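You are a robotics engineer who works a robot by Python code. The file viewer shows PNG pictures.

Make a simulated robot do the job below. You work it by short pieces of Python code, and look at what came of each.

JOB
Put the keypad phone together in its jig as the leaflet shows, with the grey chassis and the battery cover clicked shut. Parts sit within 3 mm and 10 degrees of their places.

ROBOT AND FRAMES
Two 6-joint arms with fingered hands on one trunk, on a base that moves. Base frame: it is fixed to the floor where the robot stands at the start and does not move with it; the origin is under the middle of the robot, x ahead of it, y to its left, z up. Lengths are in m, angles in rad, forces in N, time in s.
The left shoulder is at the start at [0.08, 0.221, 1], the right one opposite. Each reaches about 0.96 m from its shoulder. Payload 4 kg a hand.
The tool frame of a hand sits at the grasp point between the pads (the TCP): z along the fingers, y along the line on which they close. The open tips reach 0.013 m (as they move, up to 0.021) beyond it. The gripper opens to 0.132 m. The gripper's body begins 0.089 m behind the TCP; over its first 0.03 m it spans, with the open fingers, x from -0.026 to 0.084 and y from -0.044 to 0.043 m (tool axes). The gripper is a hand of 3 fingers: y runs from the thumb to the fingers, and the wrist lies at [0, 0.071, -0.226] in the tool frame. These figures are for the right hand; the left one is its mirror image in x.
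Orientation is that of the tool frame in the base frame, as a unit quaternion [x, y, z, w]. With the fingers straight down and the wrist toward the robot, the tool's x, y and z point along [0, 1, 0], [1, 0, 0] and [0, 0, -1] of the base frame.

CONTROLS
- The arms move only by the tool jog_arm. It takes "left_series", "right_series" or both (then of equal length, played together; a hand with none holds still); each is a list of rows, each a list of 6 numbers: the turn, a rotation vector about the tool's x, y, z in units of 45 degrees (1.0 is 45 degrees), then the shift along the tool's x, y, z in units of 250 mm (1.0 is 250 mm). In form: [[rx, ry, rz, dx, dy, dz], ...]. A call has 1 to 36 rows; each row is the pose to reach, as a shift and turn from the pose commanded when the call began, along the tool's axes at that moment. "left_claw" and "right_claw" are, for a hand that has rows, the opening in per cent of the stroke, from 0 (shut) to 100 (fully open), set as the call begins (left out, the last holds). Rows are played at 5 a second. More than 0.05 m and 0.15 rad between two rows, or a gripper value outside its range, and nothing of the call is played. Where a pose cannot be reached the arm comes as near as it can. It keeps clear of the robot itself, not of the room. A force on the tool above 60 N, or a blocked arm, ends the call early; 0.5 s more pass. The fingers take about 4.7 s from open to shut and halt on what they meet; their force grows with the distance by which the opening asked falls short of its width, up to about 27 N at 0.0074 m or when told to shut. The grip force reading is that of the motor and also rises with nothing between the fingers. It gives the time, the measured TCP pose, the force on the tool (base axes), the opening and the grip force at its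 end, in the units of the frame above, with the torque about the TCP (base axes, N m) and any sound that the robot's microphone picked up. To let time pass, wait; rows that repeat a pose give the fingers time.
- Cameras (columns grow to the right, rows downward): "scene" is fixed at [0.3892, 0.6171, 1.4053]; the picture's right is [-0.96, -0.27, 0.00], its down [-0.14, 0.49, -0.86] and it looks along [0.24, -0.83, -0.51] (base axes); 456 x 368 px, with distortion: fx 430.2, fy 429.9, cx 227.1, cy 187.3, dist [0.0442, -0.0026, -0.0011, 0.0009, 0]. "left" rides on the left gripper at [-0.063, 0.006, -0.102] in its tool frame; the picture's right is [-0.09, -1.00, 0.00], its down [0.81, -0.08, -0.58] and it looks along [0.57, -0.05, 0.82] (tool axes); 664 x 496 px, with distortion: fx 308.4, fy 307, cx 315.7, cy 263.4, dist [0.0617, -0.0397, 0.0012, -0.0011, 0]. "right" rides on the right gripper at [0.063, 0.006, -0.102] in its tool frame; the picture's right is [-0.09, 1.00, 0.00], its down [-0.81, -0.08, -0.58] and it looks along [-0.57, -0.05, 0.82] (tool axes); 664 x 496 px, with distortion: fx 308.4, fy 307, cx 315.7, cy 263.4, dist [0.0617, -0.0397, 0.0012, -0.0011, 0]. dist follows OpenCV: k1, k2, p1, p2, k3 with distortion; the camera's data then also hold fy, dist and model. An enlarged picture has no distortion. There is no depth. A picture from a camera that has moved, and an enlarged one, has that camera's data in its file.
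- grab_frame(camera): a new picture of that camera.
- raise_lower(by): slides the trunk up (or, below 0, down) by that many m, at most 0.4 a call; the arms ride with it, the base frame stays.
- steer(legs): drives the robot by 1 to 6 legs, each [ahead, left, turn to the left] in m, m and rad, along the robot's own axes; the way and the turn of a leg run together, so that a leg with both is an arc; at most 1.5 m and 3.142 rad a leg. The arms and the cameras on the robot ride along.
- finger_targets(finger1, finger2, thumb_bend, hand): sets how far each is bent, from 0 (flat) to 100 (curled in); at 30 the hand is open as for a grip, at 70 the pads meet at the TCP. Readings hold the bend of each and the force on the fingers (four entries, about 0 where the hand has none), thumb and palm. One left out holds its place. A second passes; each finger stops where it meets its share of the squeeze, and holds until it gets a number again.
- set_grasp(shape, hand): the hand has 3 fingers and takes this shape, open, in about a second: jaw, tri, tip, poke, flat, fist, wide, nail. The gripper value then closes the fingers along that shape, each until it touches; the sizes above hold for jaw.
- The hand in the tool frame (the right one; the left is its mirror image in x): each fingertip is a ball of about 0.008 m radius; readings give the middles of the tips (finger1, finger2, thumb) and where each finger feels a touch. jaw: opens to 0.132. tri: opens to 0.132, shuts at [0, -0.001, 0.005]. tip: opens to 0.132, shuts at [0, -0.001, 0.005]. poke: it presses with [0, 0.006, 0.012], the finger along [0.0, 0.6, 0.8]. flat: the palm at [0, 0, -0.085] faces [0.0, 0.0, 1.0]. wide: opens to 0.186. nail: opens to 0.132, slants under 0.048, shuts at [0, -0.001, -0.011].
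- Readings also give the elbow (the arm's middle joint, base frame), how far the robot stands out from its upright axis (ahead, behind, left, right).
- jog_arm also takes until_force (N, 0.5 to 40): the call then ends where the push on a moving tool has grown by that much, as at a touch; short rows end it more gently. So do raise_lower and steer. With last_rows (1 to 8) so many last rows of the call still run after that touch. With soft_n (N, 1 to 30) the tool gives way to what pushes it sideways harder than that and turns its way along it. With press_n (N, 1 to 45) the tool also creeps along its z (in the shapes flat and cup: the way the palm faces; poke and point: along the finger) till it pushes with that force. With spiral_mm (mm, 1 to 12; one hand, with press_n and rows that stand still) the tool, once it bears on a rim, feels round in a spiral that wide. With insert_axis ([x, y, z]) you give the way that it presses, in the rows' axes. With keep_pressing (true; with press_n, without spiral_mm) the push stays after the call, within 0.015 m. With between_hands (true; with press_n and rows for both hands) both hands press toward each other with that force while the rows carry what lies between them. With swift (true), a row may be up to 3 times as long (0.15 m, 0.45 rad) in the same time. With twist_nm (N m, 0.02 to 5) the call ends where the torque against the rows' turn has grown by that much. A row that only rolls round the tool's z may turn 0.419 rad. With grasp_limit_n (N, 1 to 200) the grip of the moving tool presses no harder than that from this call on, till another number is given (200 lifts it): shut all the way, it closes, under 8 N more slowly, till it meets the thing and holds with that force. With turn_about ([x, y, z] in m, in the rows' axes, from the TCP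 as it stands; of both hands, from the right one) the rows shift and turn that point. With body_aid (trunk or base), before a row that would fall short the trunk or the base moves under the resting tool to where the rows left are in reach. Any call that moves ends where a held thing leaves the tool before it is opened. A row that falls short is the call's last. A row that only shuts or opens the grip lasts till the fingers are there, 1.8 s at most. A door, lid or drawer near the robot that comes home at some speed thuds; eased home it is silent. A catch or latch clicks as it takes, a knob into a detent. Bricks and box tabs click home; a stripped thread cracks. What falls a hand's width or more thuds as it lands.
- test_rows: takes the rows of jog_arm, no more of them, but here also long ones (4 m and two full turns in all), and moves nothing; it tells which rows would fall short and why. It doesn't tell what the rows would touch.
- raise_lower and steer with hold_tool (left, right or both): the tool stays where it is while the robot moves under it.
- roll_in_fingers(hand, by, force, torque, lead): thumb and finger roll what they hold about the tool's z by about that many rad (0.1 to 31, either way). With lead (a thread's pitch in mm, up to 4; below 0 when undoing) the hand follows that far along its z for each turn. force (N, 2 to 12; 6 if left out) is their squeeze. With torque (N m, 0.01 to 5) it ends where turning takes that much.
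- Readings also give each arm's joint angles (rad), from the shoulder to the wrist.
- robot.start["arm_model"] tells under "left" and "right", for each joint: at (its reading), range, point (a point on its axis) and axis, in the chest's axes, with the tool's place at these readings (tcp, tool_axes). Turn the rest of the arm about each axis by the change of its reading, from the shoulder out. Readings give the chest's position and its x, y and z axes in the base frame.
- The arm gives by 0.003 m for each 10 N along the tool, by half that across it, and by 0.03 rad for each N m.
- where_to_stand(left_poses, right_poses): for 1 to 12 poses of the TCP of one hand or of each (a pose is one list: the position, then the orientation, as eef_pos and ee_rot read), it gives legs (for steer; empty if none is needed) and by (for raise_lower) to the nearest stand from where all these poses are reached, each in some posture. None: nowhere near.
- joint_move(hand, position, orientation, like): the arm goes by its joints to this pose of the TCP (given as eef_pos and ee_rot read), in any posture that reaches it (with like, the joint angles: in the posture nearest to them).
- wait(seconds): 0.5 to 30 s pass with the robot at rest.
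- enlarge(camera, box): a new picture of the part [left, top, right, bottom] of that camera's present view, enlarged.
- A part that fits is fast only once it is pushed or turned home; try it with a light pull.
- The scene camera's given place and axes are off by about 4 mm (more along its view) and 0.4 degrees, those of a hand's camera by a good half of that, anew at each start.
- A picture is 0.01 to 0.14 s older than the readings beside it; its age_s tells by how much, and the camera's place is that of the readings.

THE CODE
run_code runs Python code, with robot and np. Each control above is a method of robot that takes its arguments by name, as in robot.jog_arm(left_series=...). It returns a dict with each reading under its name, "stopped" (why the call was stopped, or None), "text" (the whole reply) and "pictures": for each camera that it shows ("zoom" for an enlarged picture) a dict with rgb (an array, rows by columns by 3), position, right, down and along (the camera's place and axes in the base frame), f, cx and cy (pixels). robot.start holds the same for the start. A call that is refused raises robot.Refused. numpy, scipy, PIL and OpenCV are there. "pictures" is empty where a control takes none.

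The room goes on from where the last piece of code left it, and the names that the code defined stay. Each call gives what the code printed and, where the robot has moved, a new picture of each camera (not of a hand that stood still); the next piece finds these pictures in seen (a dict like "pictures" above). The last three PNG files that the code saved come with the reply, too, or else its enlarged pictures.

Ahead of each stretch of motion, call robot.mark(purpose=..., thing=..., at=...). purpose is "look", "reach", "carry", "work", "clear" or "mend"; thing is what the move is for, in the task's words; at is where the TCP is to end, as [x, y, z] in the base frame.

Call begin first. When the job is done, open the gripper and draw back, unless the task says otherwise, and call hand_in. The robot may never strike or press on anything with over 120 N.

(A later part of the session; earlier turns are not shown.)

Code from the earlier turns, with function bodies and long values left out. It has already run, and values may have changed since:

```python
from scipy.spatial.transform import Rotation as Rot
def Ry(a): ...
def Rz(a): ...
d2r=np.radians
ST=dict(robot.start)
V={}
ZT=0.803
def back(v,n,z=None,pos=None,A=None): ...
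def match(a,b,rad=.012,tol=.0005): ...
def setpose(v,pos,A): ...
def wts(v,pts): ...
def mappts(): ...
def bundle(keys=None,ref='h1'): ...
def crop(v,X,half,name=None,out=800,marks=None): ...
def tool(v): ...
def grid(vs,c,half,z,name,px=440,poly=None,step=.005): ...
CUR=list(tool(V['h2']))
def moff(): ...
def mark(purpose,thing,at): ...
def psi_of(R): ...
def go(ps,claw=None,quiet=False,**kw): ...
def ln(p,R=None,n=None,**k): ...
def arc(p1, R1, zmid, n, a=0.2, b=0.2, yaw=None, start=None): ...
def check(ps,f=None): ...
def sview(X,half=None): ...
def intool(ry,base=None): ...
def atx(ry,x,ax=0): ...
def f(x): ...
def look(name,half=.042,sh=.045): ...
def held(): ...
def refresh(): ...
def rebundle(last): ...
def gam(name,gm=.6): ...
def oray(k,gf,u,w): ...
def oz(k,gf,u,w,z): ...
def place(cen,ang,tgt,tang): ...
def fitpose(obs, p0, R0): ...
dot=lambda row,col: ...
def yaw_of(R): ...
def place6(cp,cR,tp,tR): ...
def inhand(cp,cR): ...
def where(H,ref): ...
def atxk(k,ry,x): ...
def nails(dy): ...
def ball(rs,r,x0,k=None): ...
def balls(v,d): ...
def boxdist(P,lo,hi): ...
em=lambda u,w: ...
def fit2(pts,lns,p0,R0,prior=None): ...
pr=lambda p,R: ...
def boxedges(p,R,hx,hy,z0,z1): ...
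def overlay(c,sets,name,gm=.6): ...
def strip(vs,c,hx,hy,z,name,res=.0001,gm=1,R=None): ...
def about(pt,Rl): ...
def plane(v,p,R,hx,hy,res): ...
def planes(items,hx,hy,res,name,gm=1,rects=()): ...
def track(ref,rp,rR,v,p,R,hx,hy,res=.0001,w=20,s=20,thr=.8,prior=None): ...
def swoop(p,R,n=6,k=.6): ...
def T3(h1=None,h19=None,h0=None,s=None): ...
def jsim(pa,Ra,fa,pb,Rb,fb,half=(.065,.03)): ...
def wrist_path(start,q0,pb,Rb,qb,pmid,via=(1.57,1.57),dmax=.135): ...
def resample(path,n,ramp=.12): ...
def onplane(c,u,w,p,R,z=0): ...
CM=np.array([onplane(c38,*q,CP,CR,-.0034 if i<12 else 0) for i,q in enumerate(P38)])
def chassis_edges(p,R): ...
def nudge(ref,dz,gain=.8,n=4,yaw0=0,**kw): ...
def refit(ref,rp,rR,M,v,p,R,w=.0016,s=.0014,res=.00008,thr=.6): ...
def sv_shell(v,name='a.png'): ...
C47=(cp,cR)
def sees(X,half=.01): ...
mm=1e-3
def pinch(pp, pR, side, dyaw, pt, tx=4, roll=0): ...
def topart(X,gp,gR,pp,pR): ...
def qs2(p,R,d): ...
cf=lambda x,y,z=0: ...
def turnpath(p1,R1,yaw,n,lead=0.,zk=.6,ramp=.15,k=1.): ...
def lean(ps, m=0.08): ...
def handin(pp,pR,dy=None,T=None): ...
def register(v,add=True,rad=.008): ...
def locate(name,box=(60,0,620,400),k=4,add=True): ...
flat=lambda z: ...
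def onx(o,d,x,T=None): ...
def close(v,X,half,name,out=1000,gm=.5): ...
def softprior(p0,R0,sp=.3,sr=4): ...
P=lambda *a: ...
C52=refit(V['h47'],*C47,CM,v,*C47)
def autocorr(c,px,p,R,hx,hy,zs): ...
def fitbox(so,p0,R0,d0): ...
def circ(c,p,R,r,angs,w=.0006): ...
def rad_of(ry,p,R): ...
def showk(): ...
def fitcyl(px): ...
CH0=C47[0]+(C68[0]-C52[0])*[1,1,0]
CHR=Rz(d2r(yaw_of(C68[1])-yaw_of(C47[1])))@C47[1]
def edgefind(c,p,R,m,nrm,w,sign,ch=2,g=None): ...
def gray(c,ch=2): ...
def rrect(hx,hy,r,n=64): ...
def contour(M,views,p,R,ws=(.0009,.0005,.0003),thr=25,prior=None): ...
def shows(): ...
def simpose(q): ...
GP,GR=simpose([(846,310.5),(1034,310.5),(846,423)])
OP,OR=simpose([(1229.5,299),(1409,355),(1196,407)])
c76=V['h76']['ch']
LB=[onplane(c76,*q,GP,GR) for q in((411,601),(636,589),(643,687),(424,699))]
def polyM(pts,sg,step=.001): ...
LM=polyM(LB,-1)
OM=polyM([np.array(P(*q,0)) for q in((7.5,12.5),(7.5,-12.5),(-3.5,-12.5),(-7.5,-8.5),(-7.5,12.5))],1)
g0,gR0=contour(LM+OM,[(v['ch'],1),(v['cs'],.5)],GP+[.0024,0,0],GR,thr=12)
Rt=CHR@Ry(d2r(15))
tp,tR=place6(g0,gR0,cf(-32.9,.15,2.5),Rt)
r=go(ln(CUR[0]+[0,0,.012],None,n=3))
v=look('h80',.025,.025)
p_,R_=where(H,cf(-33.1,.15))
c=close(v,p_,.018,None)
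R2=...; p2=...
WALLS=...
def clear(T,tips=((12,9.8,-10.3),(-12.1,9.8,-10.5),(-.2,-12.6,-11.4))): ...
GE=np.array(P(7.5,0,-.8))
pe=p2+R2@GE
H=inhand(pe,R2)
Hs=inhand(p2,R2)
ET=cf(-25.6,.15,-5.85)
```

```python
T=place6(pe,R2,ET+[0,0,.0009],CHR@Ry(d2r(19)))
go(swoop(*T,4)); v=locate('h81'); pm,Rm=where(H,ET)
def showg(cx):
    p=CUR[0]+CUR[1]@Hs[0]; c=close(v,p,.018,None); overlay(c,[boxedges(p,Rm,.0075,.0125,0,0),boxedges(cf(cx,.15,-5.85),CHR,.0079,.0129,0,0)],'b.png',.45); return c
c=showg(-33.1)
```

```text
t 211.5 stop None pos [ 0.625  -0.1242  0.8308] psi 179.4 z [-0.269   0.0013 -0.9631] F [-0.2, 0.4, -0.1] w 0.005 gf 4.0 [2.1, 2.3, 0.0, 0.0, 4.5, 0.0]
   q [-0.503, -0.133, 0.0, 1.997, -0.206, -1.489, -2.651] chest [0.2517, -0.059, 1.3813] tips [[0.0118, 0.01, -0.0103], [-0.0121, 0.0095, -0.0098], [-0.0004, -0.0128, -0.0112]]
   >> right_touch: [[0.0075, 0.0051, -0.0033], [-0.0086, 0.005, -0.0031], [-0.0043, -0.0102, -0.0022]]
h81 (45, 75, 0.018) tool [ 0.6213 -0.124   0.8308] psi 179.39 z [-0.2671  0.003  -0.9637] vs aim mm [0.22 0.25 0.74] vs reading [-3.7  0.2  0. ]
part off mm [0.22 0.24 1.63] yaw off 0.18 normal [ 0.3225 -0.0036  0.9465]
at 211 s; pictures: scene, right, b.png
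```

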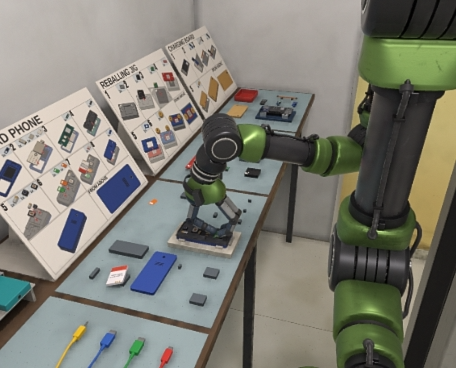

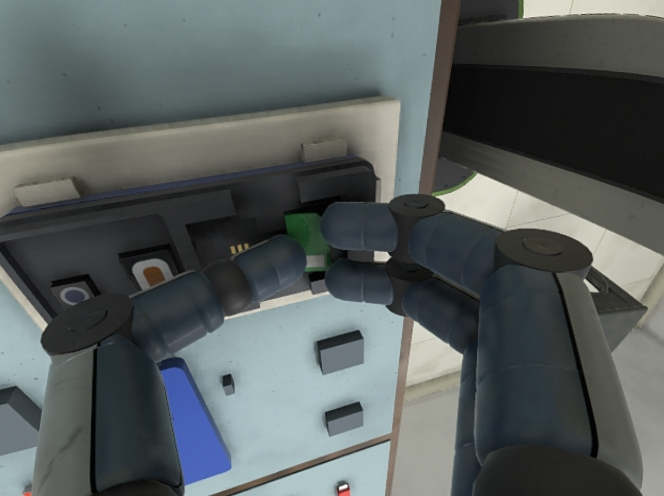

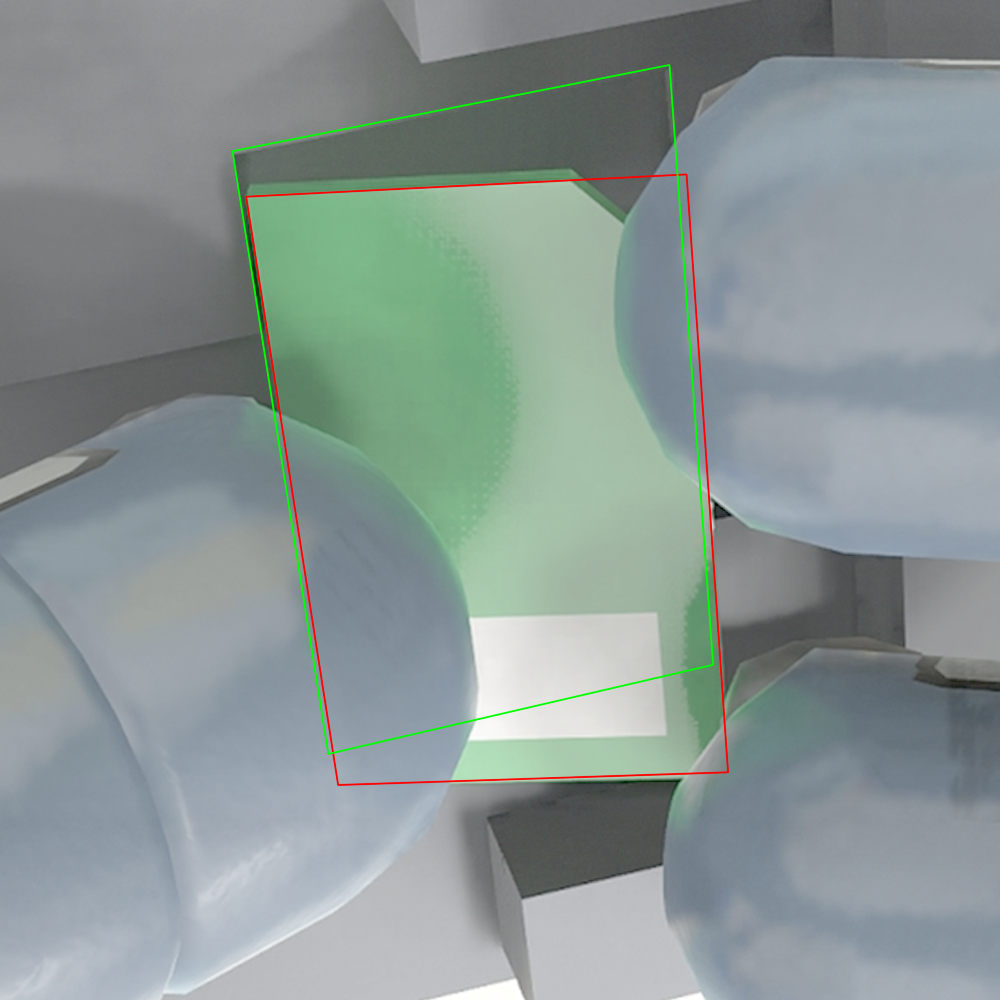

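```python
go(ln(CUR[0]+np.array(P(-.2,-.12,-1.85)),CUR[1],n=3)); v=locate('h82'); pm,Rm=where(H,ET); c=showg(-33.1)
```

```text
t 212.4 stop None pos [ 0.6251 -0.1241  0.8291] psi 179.4 z [-0.269   0.0013 -0.9631] F [-0.3, -0.6, 0.6] w 0.005 gf 3.5 [2.3, 2.3, 0.1, 0.0, 5.5, 0.0]
   q [-0.503, -0.134, 0.0, 1.991, -0.206, -1.482, -2.651] chest [0.2517, -0.059, 1.3813] tips [[0.0118, 0.01, -0.0103], [-0.0121, 0.0095, -0.0098], [-0.0004, -0.0128, -0.0112]]
   >> right_touch: [[0.0078, 0.0046, -0.0031], [-0.009, 0.0044, -0.0031], [-0.0019, -0.0104, -0.0022]]
h82 (56, 69, 0.018) tool [ 0.6212 -0.1243  0.8284] psi 179.38 z [-0.2668  0.0025 -0.9637] vs aim mm [ 0.13 -0.22 -0.54] vs reading [-3.9 -0.2 -0.7]
part off mm [ 0.15 -0.1  -0.75] yaw off 0.17 normal [ 0.3223 -0.0031  0.9466]
at 212 s; pictures: scene, b.png
```

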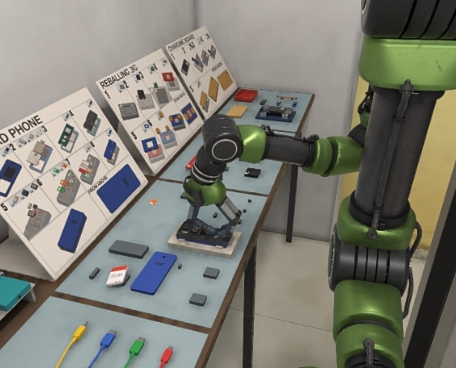

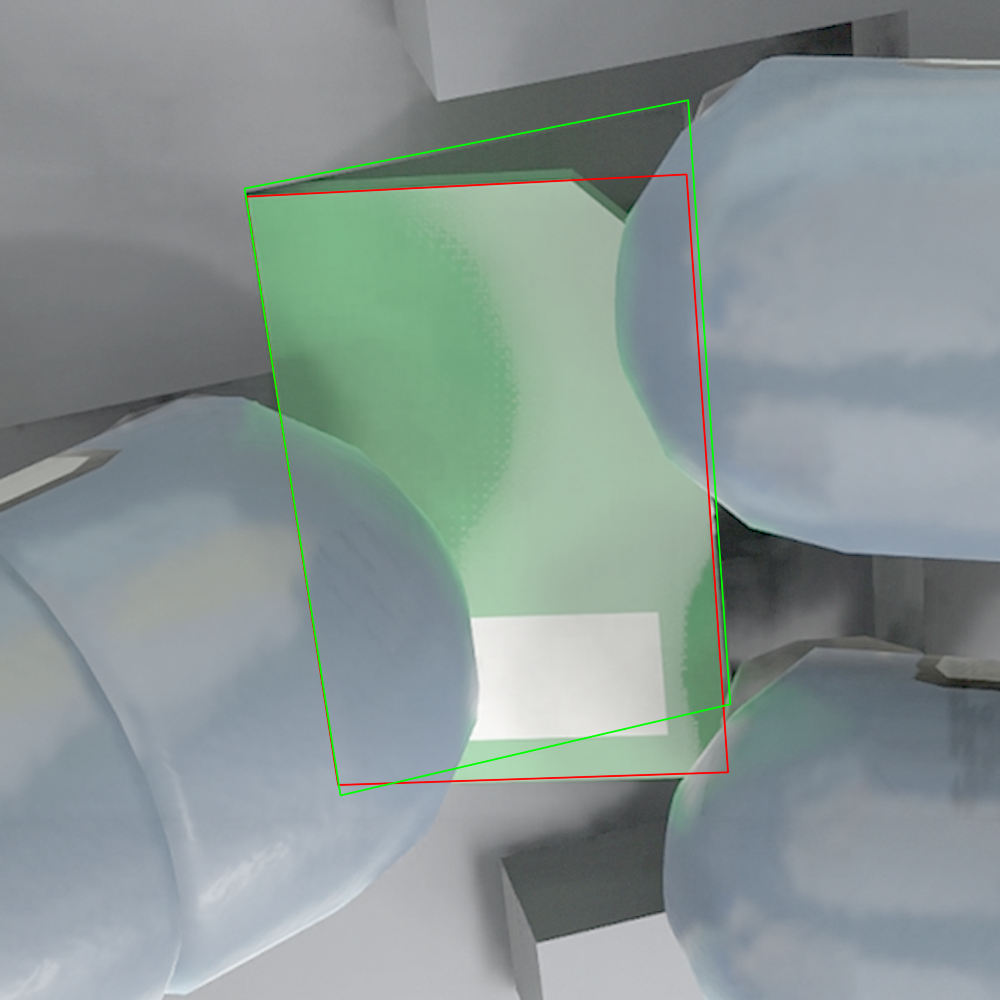

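```python
mark('clear','green SIM card',CUR[0]+[0,0,.022])
go([tuple(CUR)]*1+ln(CUR[0]+[.004,0,.022],None,n=6),claw=9.3); v=locate('h83')
c=close(v,cf(-27,0,-5),.026,None); cs=crop(sview(cf(-30,0)),cf(-30,0,-3),.028,None,900)
q=contour(LM+[(m,n,-1) for m,n,s in OM],[(c,1),(cs,.5)],cf(-33.1,.15,-5.95),CHR,thr=15); print((q[0]-CH0)@CHR*1e3)
for cc,nm in((c,'b.png'),(cs,'a.png')): overlay(cc,[boxedges(cf(-33.1,.15,-5.85),CHR,.0079,.0129,0,0)],nm,.45)
```

```text
t 214.8 stop None pos [ 0.6287 -0.1235  0.849 ] psi 179.4 z [-0.269   0.0013 -0.9631] F [-0.8, 0.1, 0.5] w 0.0117 gf 0.1 [0.1, 0.1, 0.0, 0.0, 0.0, 0.0]
   q [-0.497, -0.113, 0.0, 2.037, -0.202, -1.546, -2.669] chest [0.2517, -0.0589, 1.3813] tips [[0.0123, 0.0145, -0.0101], [-0.012, 0.0149, -0.0105], [0.0002, -0.0167, -0.0117]]
h83 (68, 96, 0.02) tool [ 0.6248 -0.1242  0.8502] psi 179.38 z [-0.2669  0.0026 -0.9637] vs aim mm [-0.36  0.1  -0.19] vs reading [-3.9 -0.7  1.2]
contour [95, 83] res 0.031 [ 0.6241 -0.125   0.8279] yaw -0.84 [-0.0108 -0.0107  0.9999]
[-33.1305   0.0196  -5.8493]
at 215 s; pictures: scene, right, b.png, a.png
```

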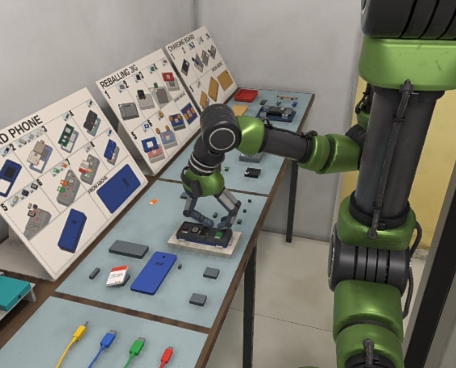

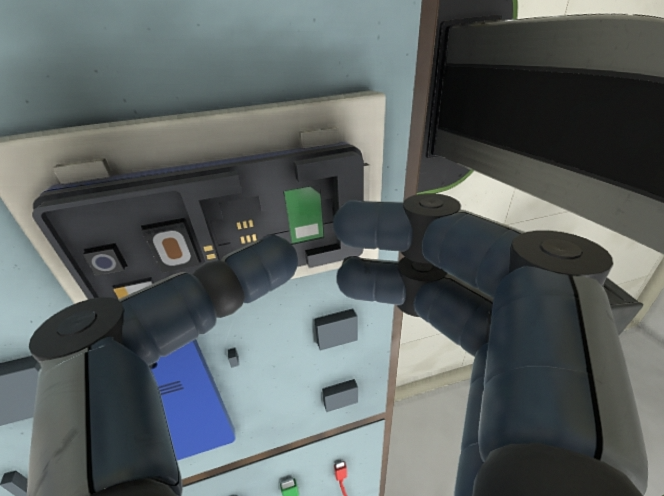

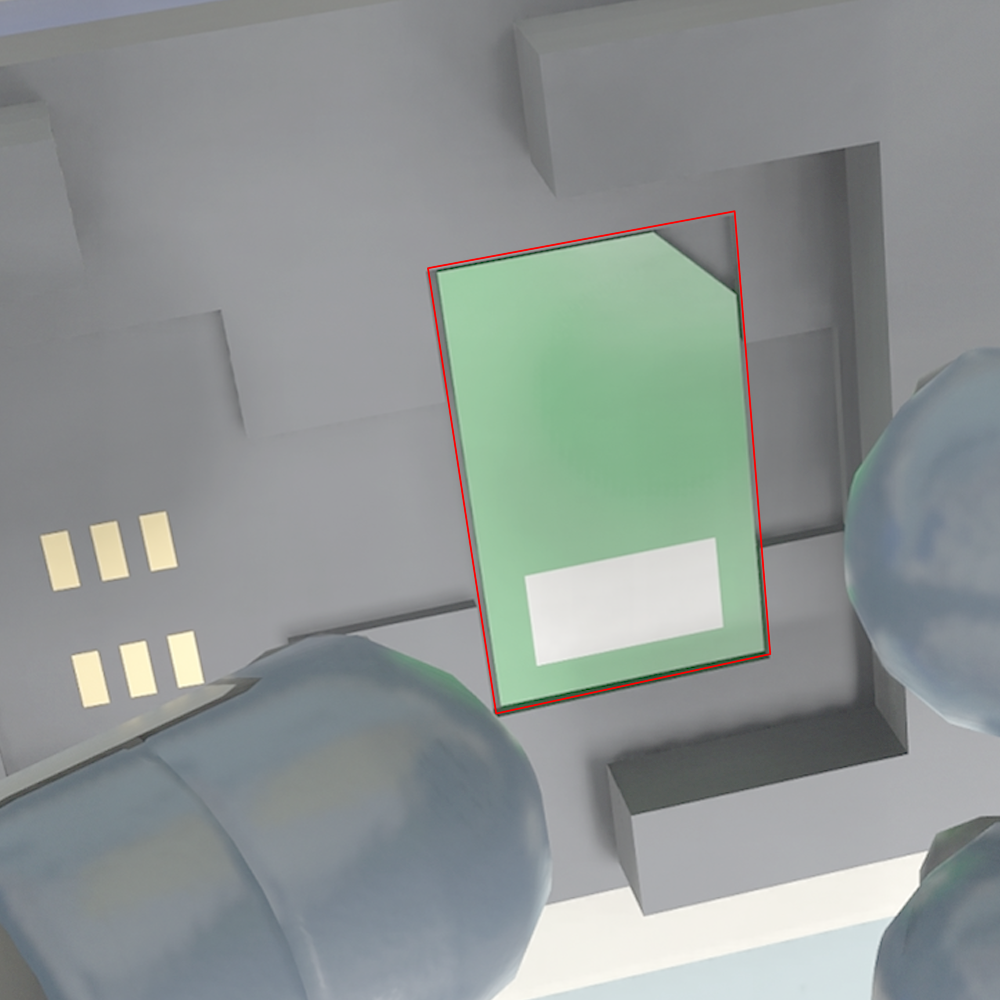

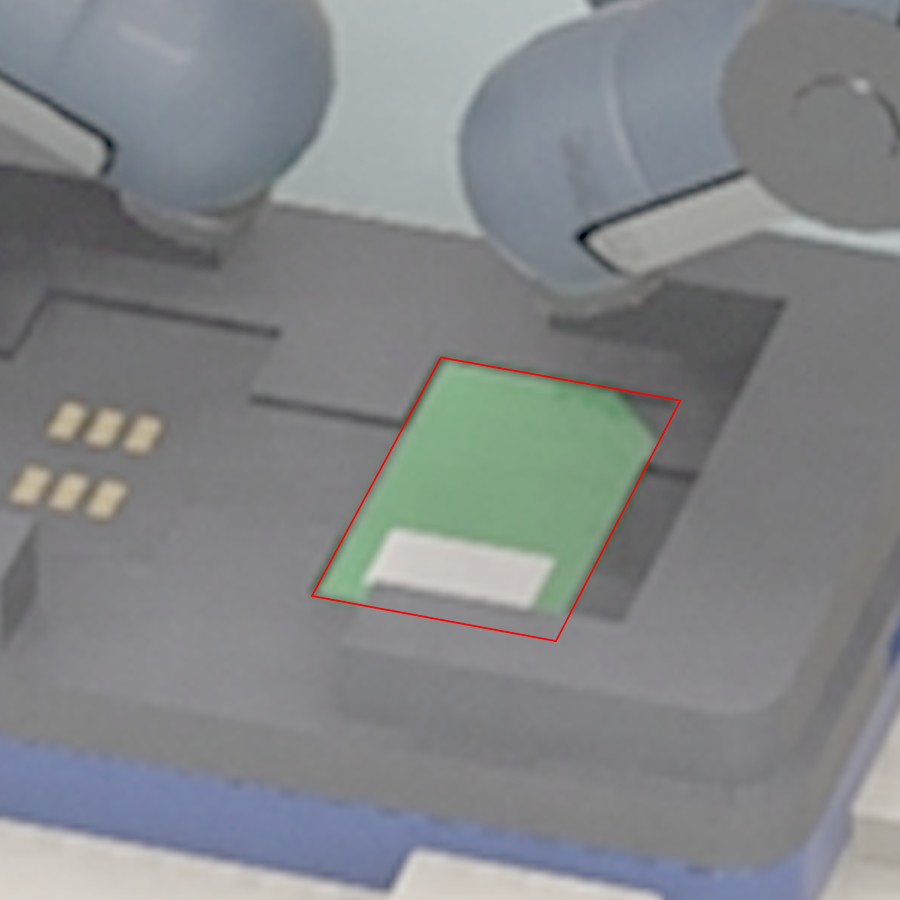

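```python
co=crop(V['h77'],OP,.02,None,1000); OP,OR=contour(LM+OM,[(co,1)],OP,OR,thr=15,prior=lambda p,R:np.r_[R[:2,2]/1e-4,(p[2]-ZT-.0008)/1e-5])
def tool_for(Hh,p,R): Rt=R@Hh[1].T; return p-Rt@Hh[0],Rt
for pit in (-8,-5,-2,0,3,6):
    for z in np.arange(-6,2,.1):
        cl=clear(tool_for(Hs,cf(-7.2,.15,z),CHR@Ry(d2r(pit))))
        if min(cl)>0: break
    print(pit,round(z,1),cl)
gp,gR=pinch(OP,OR,180,0,(.6,-2.8,-3.2),3.3,0)
ps=arc(gp+[0,0,.005],gR,.851,18,a=.01,b=.22); print(np.round([p for p,R in ps],3)[::2])
if check(ps):
    mark('reach','orange SIM card',gp)
    go(ps); v=look('h84',.025,.03); handin(OP,OR); overlay(v['ch'],[boxedges(OP,OR,.0075,.0125,0,0)],'b.png'); print(inhand(OP,OR)[0]*1e3)
```

```text
contour [103] res 0.027 [ 0.8422 -0.2516  0.8038] yaw -17.31 [-0.  0.  1.]
-8 1.7 [0.05, 0.16, 4.61]
-5 -0.3 [0.21, 0.03, 2.28]
-2 -1.5 [0.47, 0.07, 0.66]
0 -1.7 [0.94, 0.6, 0.08]
3 -0.9 [2.54, 2.25, 0.07]
6 -0.2 [4.15, 3.94, 0.05]
[[ 0.627 -0.125  0.851]
 [ 0.644 -0.136  0.851]
 [ 0.676 -0.154  0.851]
 [ 0.714 -0.177  0.851]
 [ 0.756 -0.201  0.851]
 [ 0.794 -0.223  0.849]
 [ 0.824 -0.241  0.837]
 [ 0.839 -0.25   0.82 ]
 [ 0.84  -0.25   0.807]]
step 0.024 0.042 margins [0.33, 0.31, 0.29, 0.27, 0.27, 0.28, 0.31, 0.34, 0.35, 0.36] [-0.1258  0.1396  0.      1.572  -0.3379 -1.0321 -2.6428]
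every row is in reach
t 218.9 stop None pos [ 0.8428 -0.25    0.8045] psi 162.7 z [ 0.0463 -0.0156 -0.9988] F [0.3, -0.6, 0.8] w 0.0117 gf 0.1 [0.0, 0.0, 0.0, 0.0, 0.0, 0.1]
   q [-0.126, 0.148, 0.0, 1.567, -0.333, -1.037, -2.646] chest [0.2528, -0.0594, 1.3812] tips [[0.0123, 0.0145, -0.0101], [-0.012, 0.0149, -0.0105], [0.0002, -0.0167, -0.0117]]
h84 (63, 102, 0.023) tool [ 0.8397 -0.2518  0.805 ] psi 162.68 z [ 0.0494 -0.0162 -0.9986] vs aim mm [-0.25 -1.51 -0.43] vs reading [-3.1 -1.8  0.5]
balls [[-18.1, -12.9, 11.2], [-18.8, 11.1, 11.9], [12.6, -0.9, 14.4]] f1 [[-12.2, -8.1, 4.1], [-12.2, -17.7, 4.1]] f2 [[-13.0, 6.3, 4.8], [-13.0, 15.9, 4.8]] th [[11.3, -5.7, 4.3], [11.3, 3.9, 4.3]]
[-0.9204 -2.3345  1.3409]
at 219 s; pictures: scene, right, a.png, b.png
```

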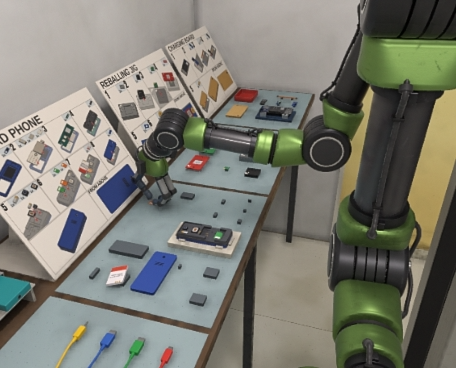

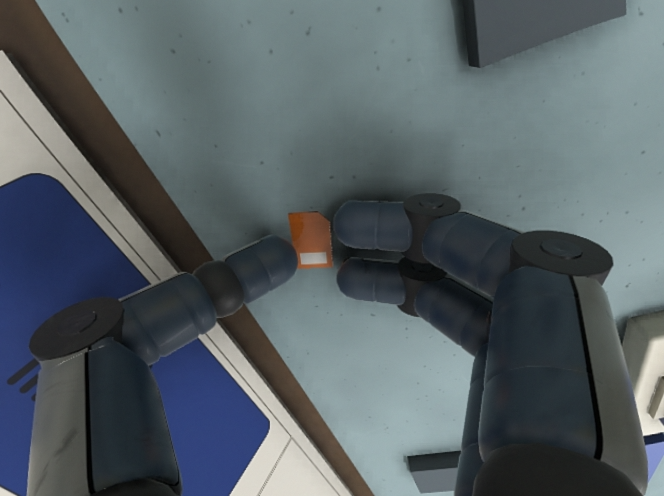

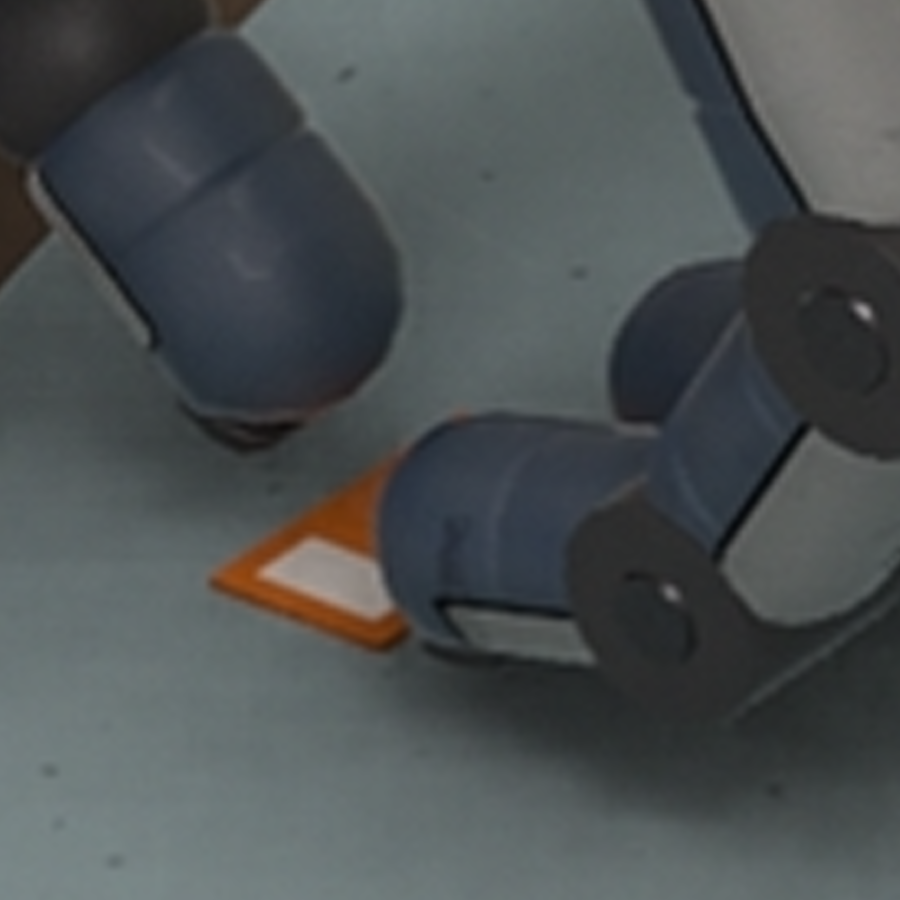

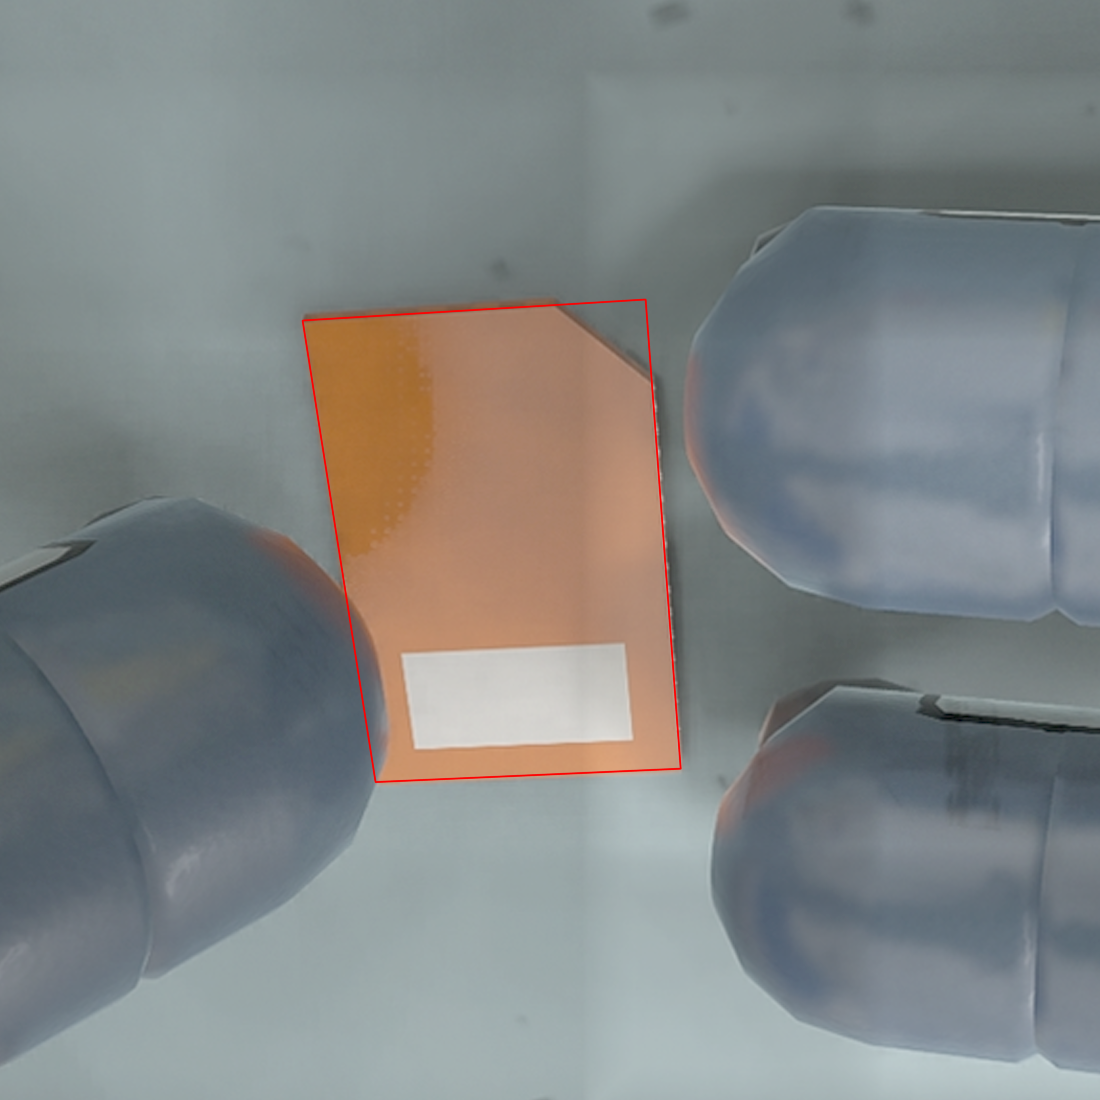

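```python
t=(CUR[0]+OR@np.array(P(-.3,1.4,0)),CUR[1])
go([t]*9,press_n=4); v=locate('h85'); h=inhand(OP,OR)[0]*1e3; print(h); f=ST['right_finger forces']
if min(f[0],f[1],f[4])>.3 and -.2<h[0]<1.6:
    go([tuple(CUR)]*5,claw=0,grasp_limit_n=4,press_n=3); v=look('h86',.025,.022); print(inhand(OP,OR)[0]*1e3)
    overlay(v['ch'],[boxedges(OP,OR,.0075,.0125,0,0)],'b.png'); overlay(v['cs'],[boxedges(OP,OR,.0075,.0125,0,0)],'a.png')
```

```text
t 220.9 stop None pos [ 0.8446 -0.2479  0.7994] psi 162.8 z [ 0.049  -0.016  -0.9987] F [0.4, -0.4, 4.0] w 0.012 gf 0.0 [0.8, 0.7, 0.0, 0.0, 1.5, 0.0]
   q [-0.129, 0.15, 0.0, 1.55, -0.34, -1.023, -2.635] chest [0.2524, -0.0593, 1.3812] tips [[0.0126, 0.0139, -0.0107], [-0.0119, 0.0143, -0.0111], [-0.0001, -0.0146, -0.0121]]
   >> right_mean force: [0.43, -0.57, 2.47]
   >> right_touch: [[0.0115, 0.0152, -0.0029], [-0.012, 0.0136, -0.0031], [-0.0001, -0.0132, -0.0022]]
h85 (61, 80, 0.019) tool [ 0.8408 -0.25    0.8005] psi 162.67 z [ 0.0522 -0.0169 -0.9985] vs aim mm [-0.43 -1.4   0.22] vs reading [-3.8 -2.1  1.1]
[ 1.1686 -2.1001 -3.1729]
t 222.5 stop None pos [ 0.8431 -0.248   0.7993] psi 162.8 z [ 0.0467 -0.0128 -0.9988] F [-0.2, -0.1, 2.9] w 0.0072 gf 4.2 [2.5, 2.1, 0.0, 0.0, 5.5, 0.0]
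   q [-0.129, 0.148, 0.0, 1.55, -0.34, -1.023, -2.635] chest [0.2523, -0.0593, 1.3812] tips [[0.012, 0.0092, -0.0112], [-0.0119, 0.0095, -0.0111], [0.0001, -0.0133, -0.0126]]
   >> right_mean force: [-0.34, -0.09, 2.79]
   >> right_touch: [[0.0087, 0.0061, -0.0041], [-0.0093, 0.0057, -0.0035], [-0.0017, -0.0094, -0.0017]]
h86 (68, 95, 0.022) tool [ 0.84   -0.2498  0.8   ] psi 162.70 z [ 0.051  -0.0164 -0.9986] vs aim mm [ 0.37 -1.17 -0.18] vs reading [-3.1 -1.8  0.7]
[ 1.0613 -2.8326 -3.6332]
at 223 s; pictures: scene, right, b.png, a.png
```

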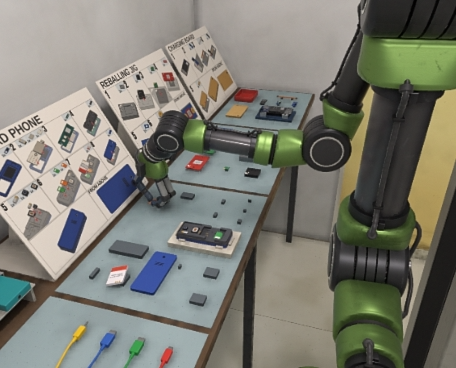

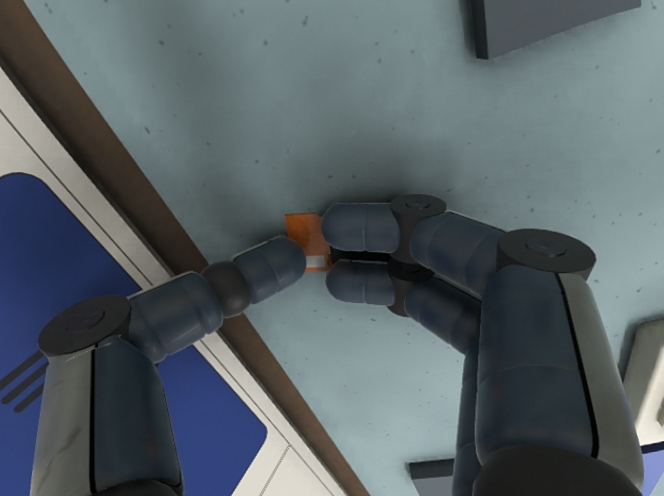

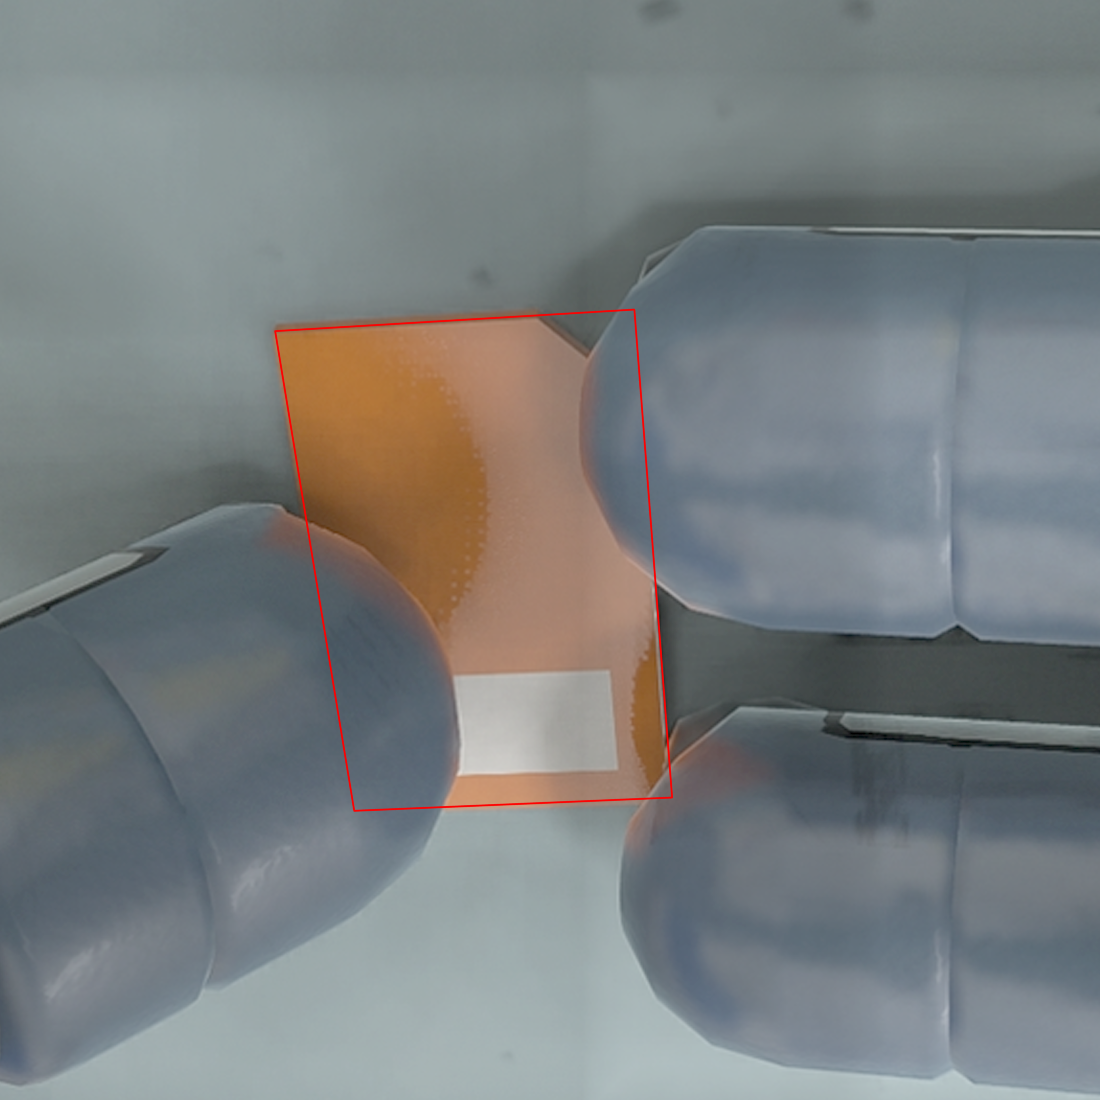

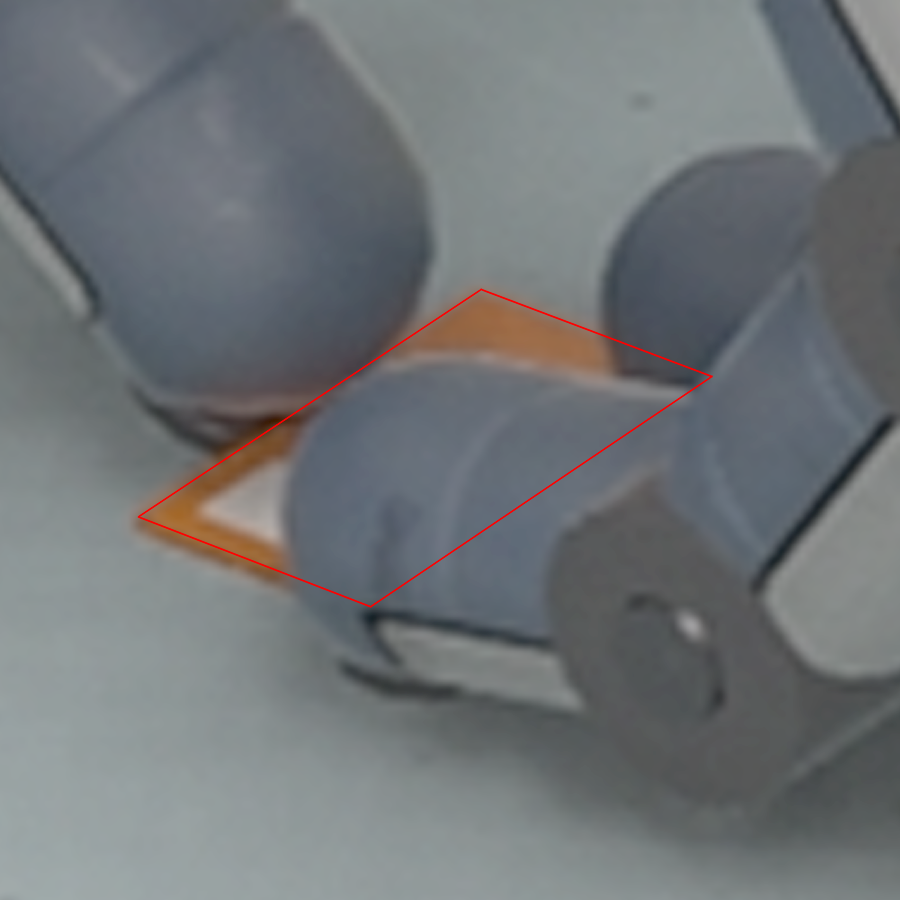

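```python
H=inhand(OP,OR)
C83=refit(V['h52'],*C52,CM,V['h83'],*C52); CH0=C47[0]+(C83[0]-C52[0])*[1,1,0]; CHR=Rz(d2r(yaw_of(C83[1])-yaw_of(C47[1])))@C47[1]
tp,tR=place6(OP,OR,cf(-7.1,.15,3),CHR); print(clear((tp,tR)))
mark('carry','orange SIM card',tp-[0,0,.004])
ps=arc(tp,tR,.85,20,a=.22,b=.13); print(np.round([p for p,R in ps],3)[::2])
if check(ps):
    go(ps)
v=look('h87',.025,.025); p_,R_=where(H,cf(-7.1,.15)); c=close(v,p_,.018,None)
p2,R2=contour(LM+[(m,n,-1) for m,n,s in OM],[(c,1),(v['cs'],.5)],p_,R_,thr=15,prior=lambda p,R:np.r_[(p-p_)/.0005,Rot.from_matrix(R@R_.T).as_rotvec()/.03])
print((p2-p_)@CHR*1e3,np.degrees(Rot.from_matrix(R_.T@R2).as_rotvec()))
overlay(c,[boxedges(p2,R2,.0075,.0125,0,0),boxedges(cf(-7.1,.15,-5.85),CHR,.0079,.0129,0,0)],'b.png',.45); overlay(v['cs'],[boxedges(p2,R2,.0075,.0125,0,0)],'a.png',.45)
```

```text
refit n 12 res 0.017 off [-0.02  0.14 12.46] yaw 0.24 [-0.0062  0.0005  1.    ]
[4.64, 3.83, 3.35]
[[ 0.84  -0.25   0.802]
 [ 0.84  -0.25   0.813]
 [ 0.828 -0.242  0.83 ]
 [ 0.804 -0.226  0.845]
 [ 0.772 -0.205  0.85 ]
 [ 0.735 -0.181  0.85 ]
 [ 0.7   -0.159  0.85 ]
 [ 0.671 -0.139  0.85 ]
 [ 0.652 -0.127  0.843]
 [ 0.648 -0.124  0.835]]
step 0.022 0.027 margins [0.36, 0.35, 0.33, 0.32, 0.32, 0.35, 0.39, 0.43, 0.47, 0.49, 0.49] [-0.5927 -0.2585  0.      2.0706 -0.438  -1.1942 -2.5009]
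every row is in reach
t 227.0 stop None pos [ 0.6511 -0.1233  0.8325] psi 178.7 z [ 0.0579 -0.0021 -0.9983] F [0.4, 0.4, -0.4] w 0.0072 gf 3.8 [1.4, 1.4, 0.0, 0.1, 2.9, 0.1]
   q [-0.595, -0.25, 0.0, 2.063, -0.443, -1.192, -2.491] chest [0.251, -0.0594, 1.3795] tips [[0.012, 0.0092, -0.0112], [-0.0119, 0.0095, -0.0111], [0.0001, -0.0133, -0.0126]]
   >> right_touch: [[0.0082, 0.0052, -0.0041], [-0.0086, 0.0052, -0.0042], [-0.0012, -0.0097, -0.003]]
h87 (92, 106, 0.023) tool [ 0.6478 -0.1233  0.8324] psi 178.65 z [ 0.0612 -0.0012 -0.9981] vs aim mm [ 0.26  0.77 -0.67] vs reading [-3.3  0.  -0.1]
part off mm [0.22 0.76 2.34] yaw off -0.08 normal [-0.0077 -0.0005  1.    ]
contour [33, 37] res 0.010 [ 0.6506 -0.1244  0.8363] yaw -1.61 [-0.0067  0.0064  1.    ]
[0.1395 0.0336 0.0962] [-0.3988  0.0516 -0.2549]
at 227 s; pictures: scene, right, b.png, a.png
```

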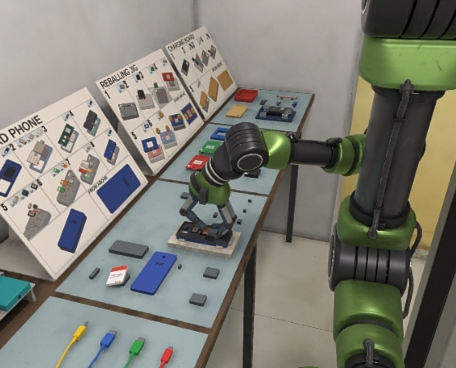

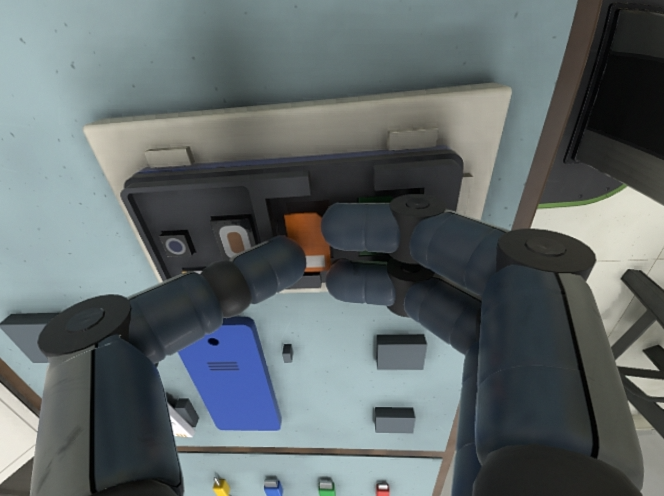

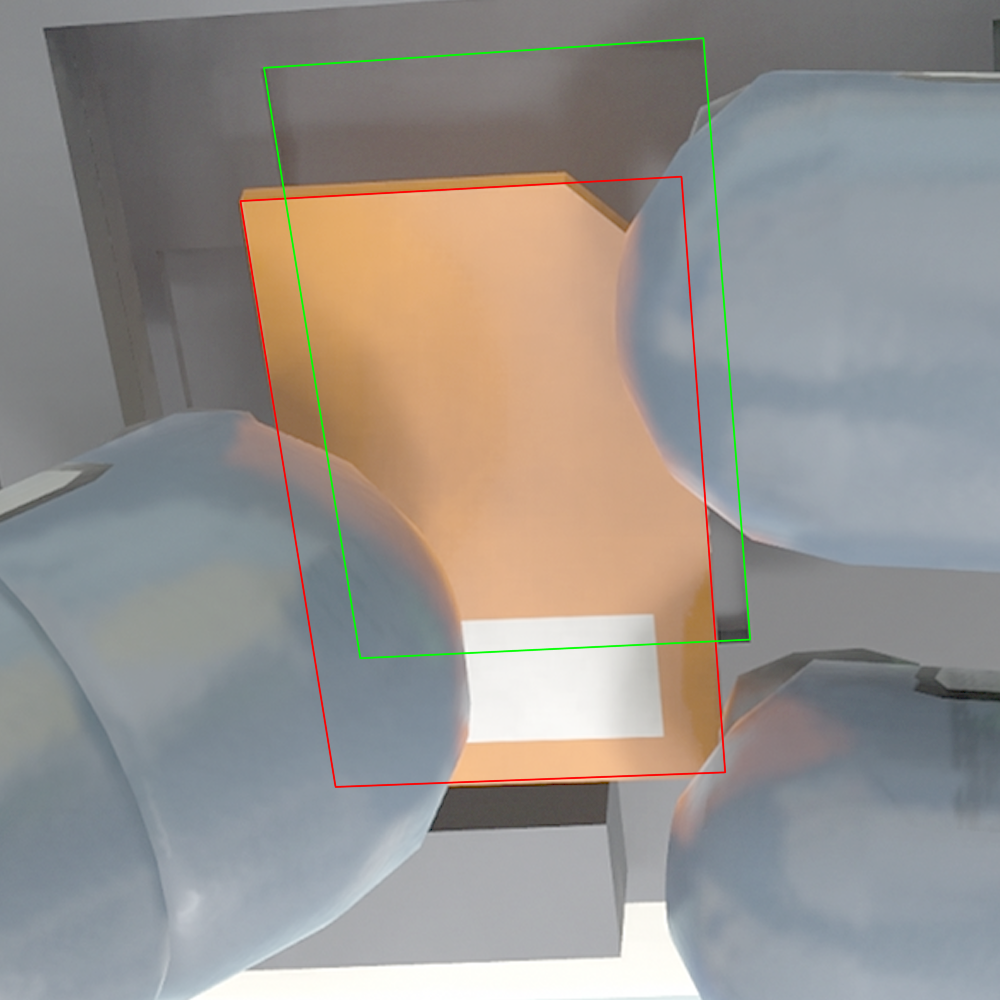

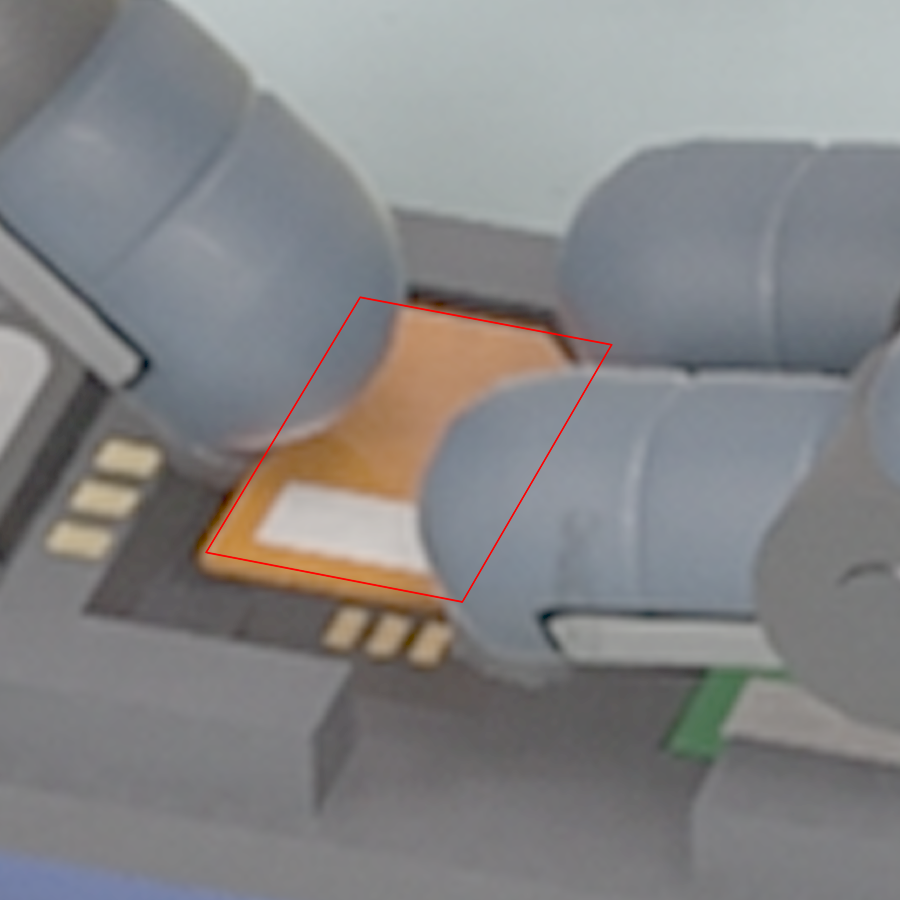

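```python
Hs=H=inhand(p2,R2); OT=cf(-7.1,.2,0); tips=((12,9.3,-11),(-12,9.5,-11),(0,-12.9,-12.1))
for z in (-1,-1.5,-2): print(z,[clear(tool_for(Hs,OT+[0,0,z*mm],CHR@Ry(d2r(pit))),tips) for pit in (-1,0)])
T=tool_for(Hs,OT+np.array(P(.03,.08,-1.5)),CHR@Ry(d2r(-.5)))
go(swoop(*T,4)); v=locate('h88'); pm,Rm=where(H,OT); c=showg(-7.1); print(clear(CUR,tips))
```

```text
-1 [[1.54, 0.45, 0.47], [1.85, 0.8, 0.24]]
-1.5 [[1.17, 0.03, 0.03], [1.47, 0.38, -0.19]]
-2 [[0.81, -0.39, -0.39], [1.1, -0.04, -0.61]]
t 228.4 stop None pos [ 0.651  -0.1235  0.8286] psi 179.4 z [ 0.0594 -0.0003 -0.9982] F [0.7, 0.2, -0.7] w 0.0072 gf 3.9 [1.4, 1.4, 0.0, 0.0, 2.8, 0.0]
   q [-0.592, -0.257, 0.0, 2.054, -0.436, -1.169, -2.499] chest [0.251, -0.0594, 1.3795] tips [[0.012, 0.0092, -0.0112], [-0.0119, 0.0095, -0.0111], [0.0001, -0.0133, -0.0126]]
   >> right_touch: [[0.0078, 0.0044, -0.0044], [-0.0091, 0.0044, -0.0047], [-0.0019, -0.0106, -0.0033]]
h88 (82, 94, 0.026) tool [ 0.6476 -0.124   0.8281] psi 179.43 z [ 0.0641 -0.0003 -0.9979] vs aim mm [ 0.06 -0.01 -0.4 ] vs reading [-3.4 -0.5 -0.5]
part off mm [ 0.1  0.1 -1.9] yaw off 0.44 normal [-0.0096  0.0062  0.9999]
[1.13, -0.12, -0.5]
at 228 s; pictures: scene, right, b.png
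```

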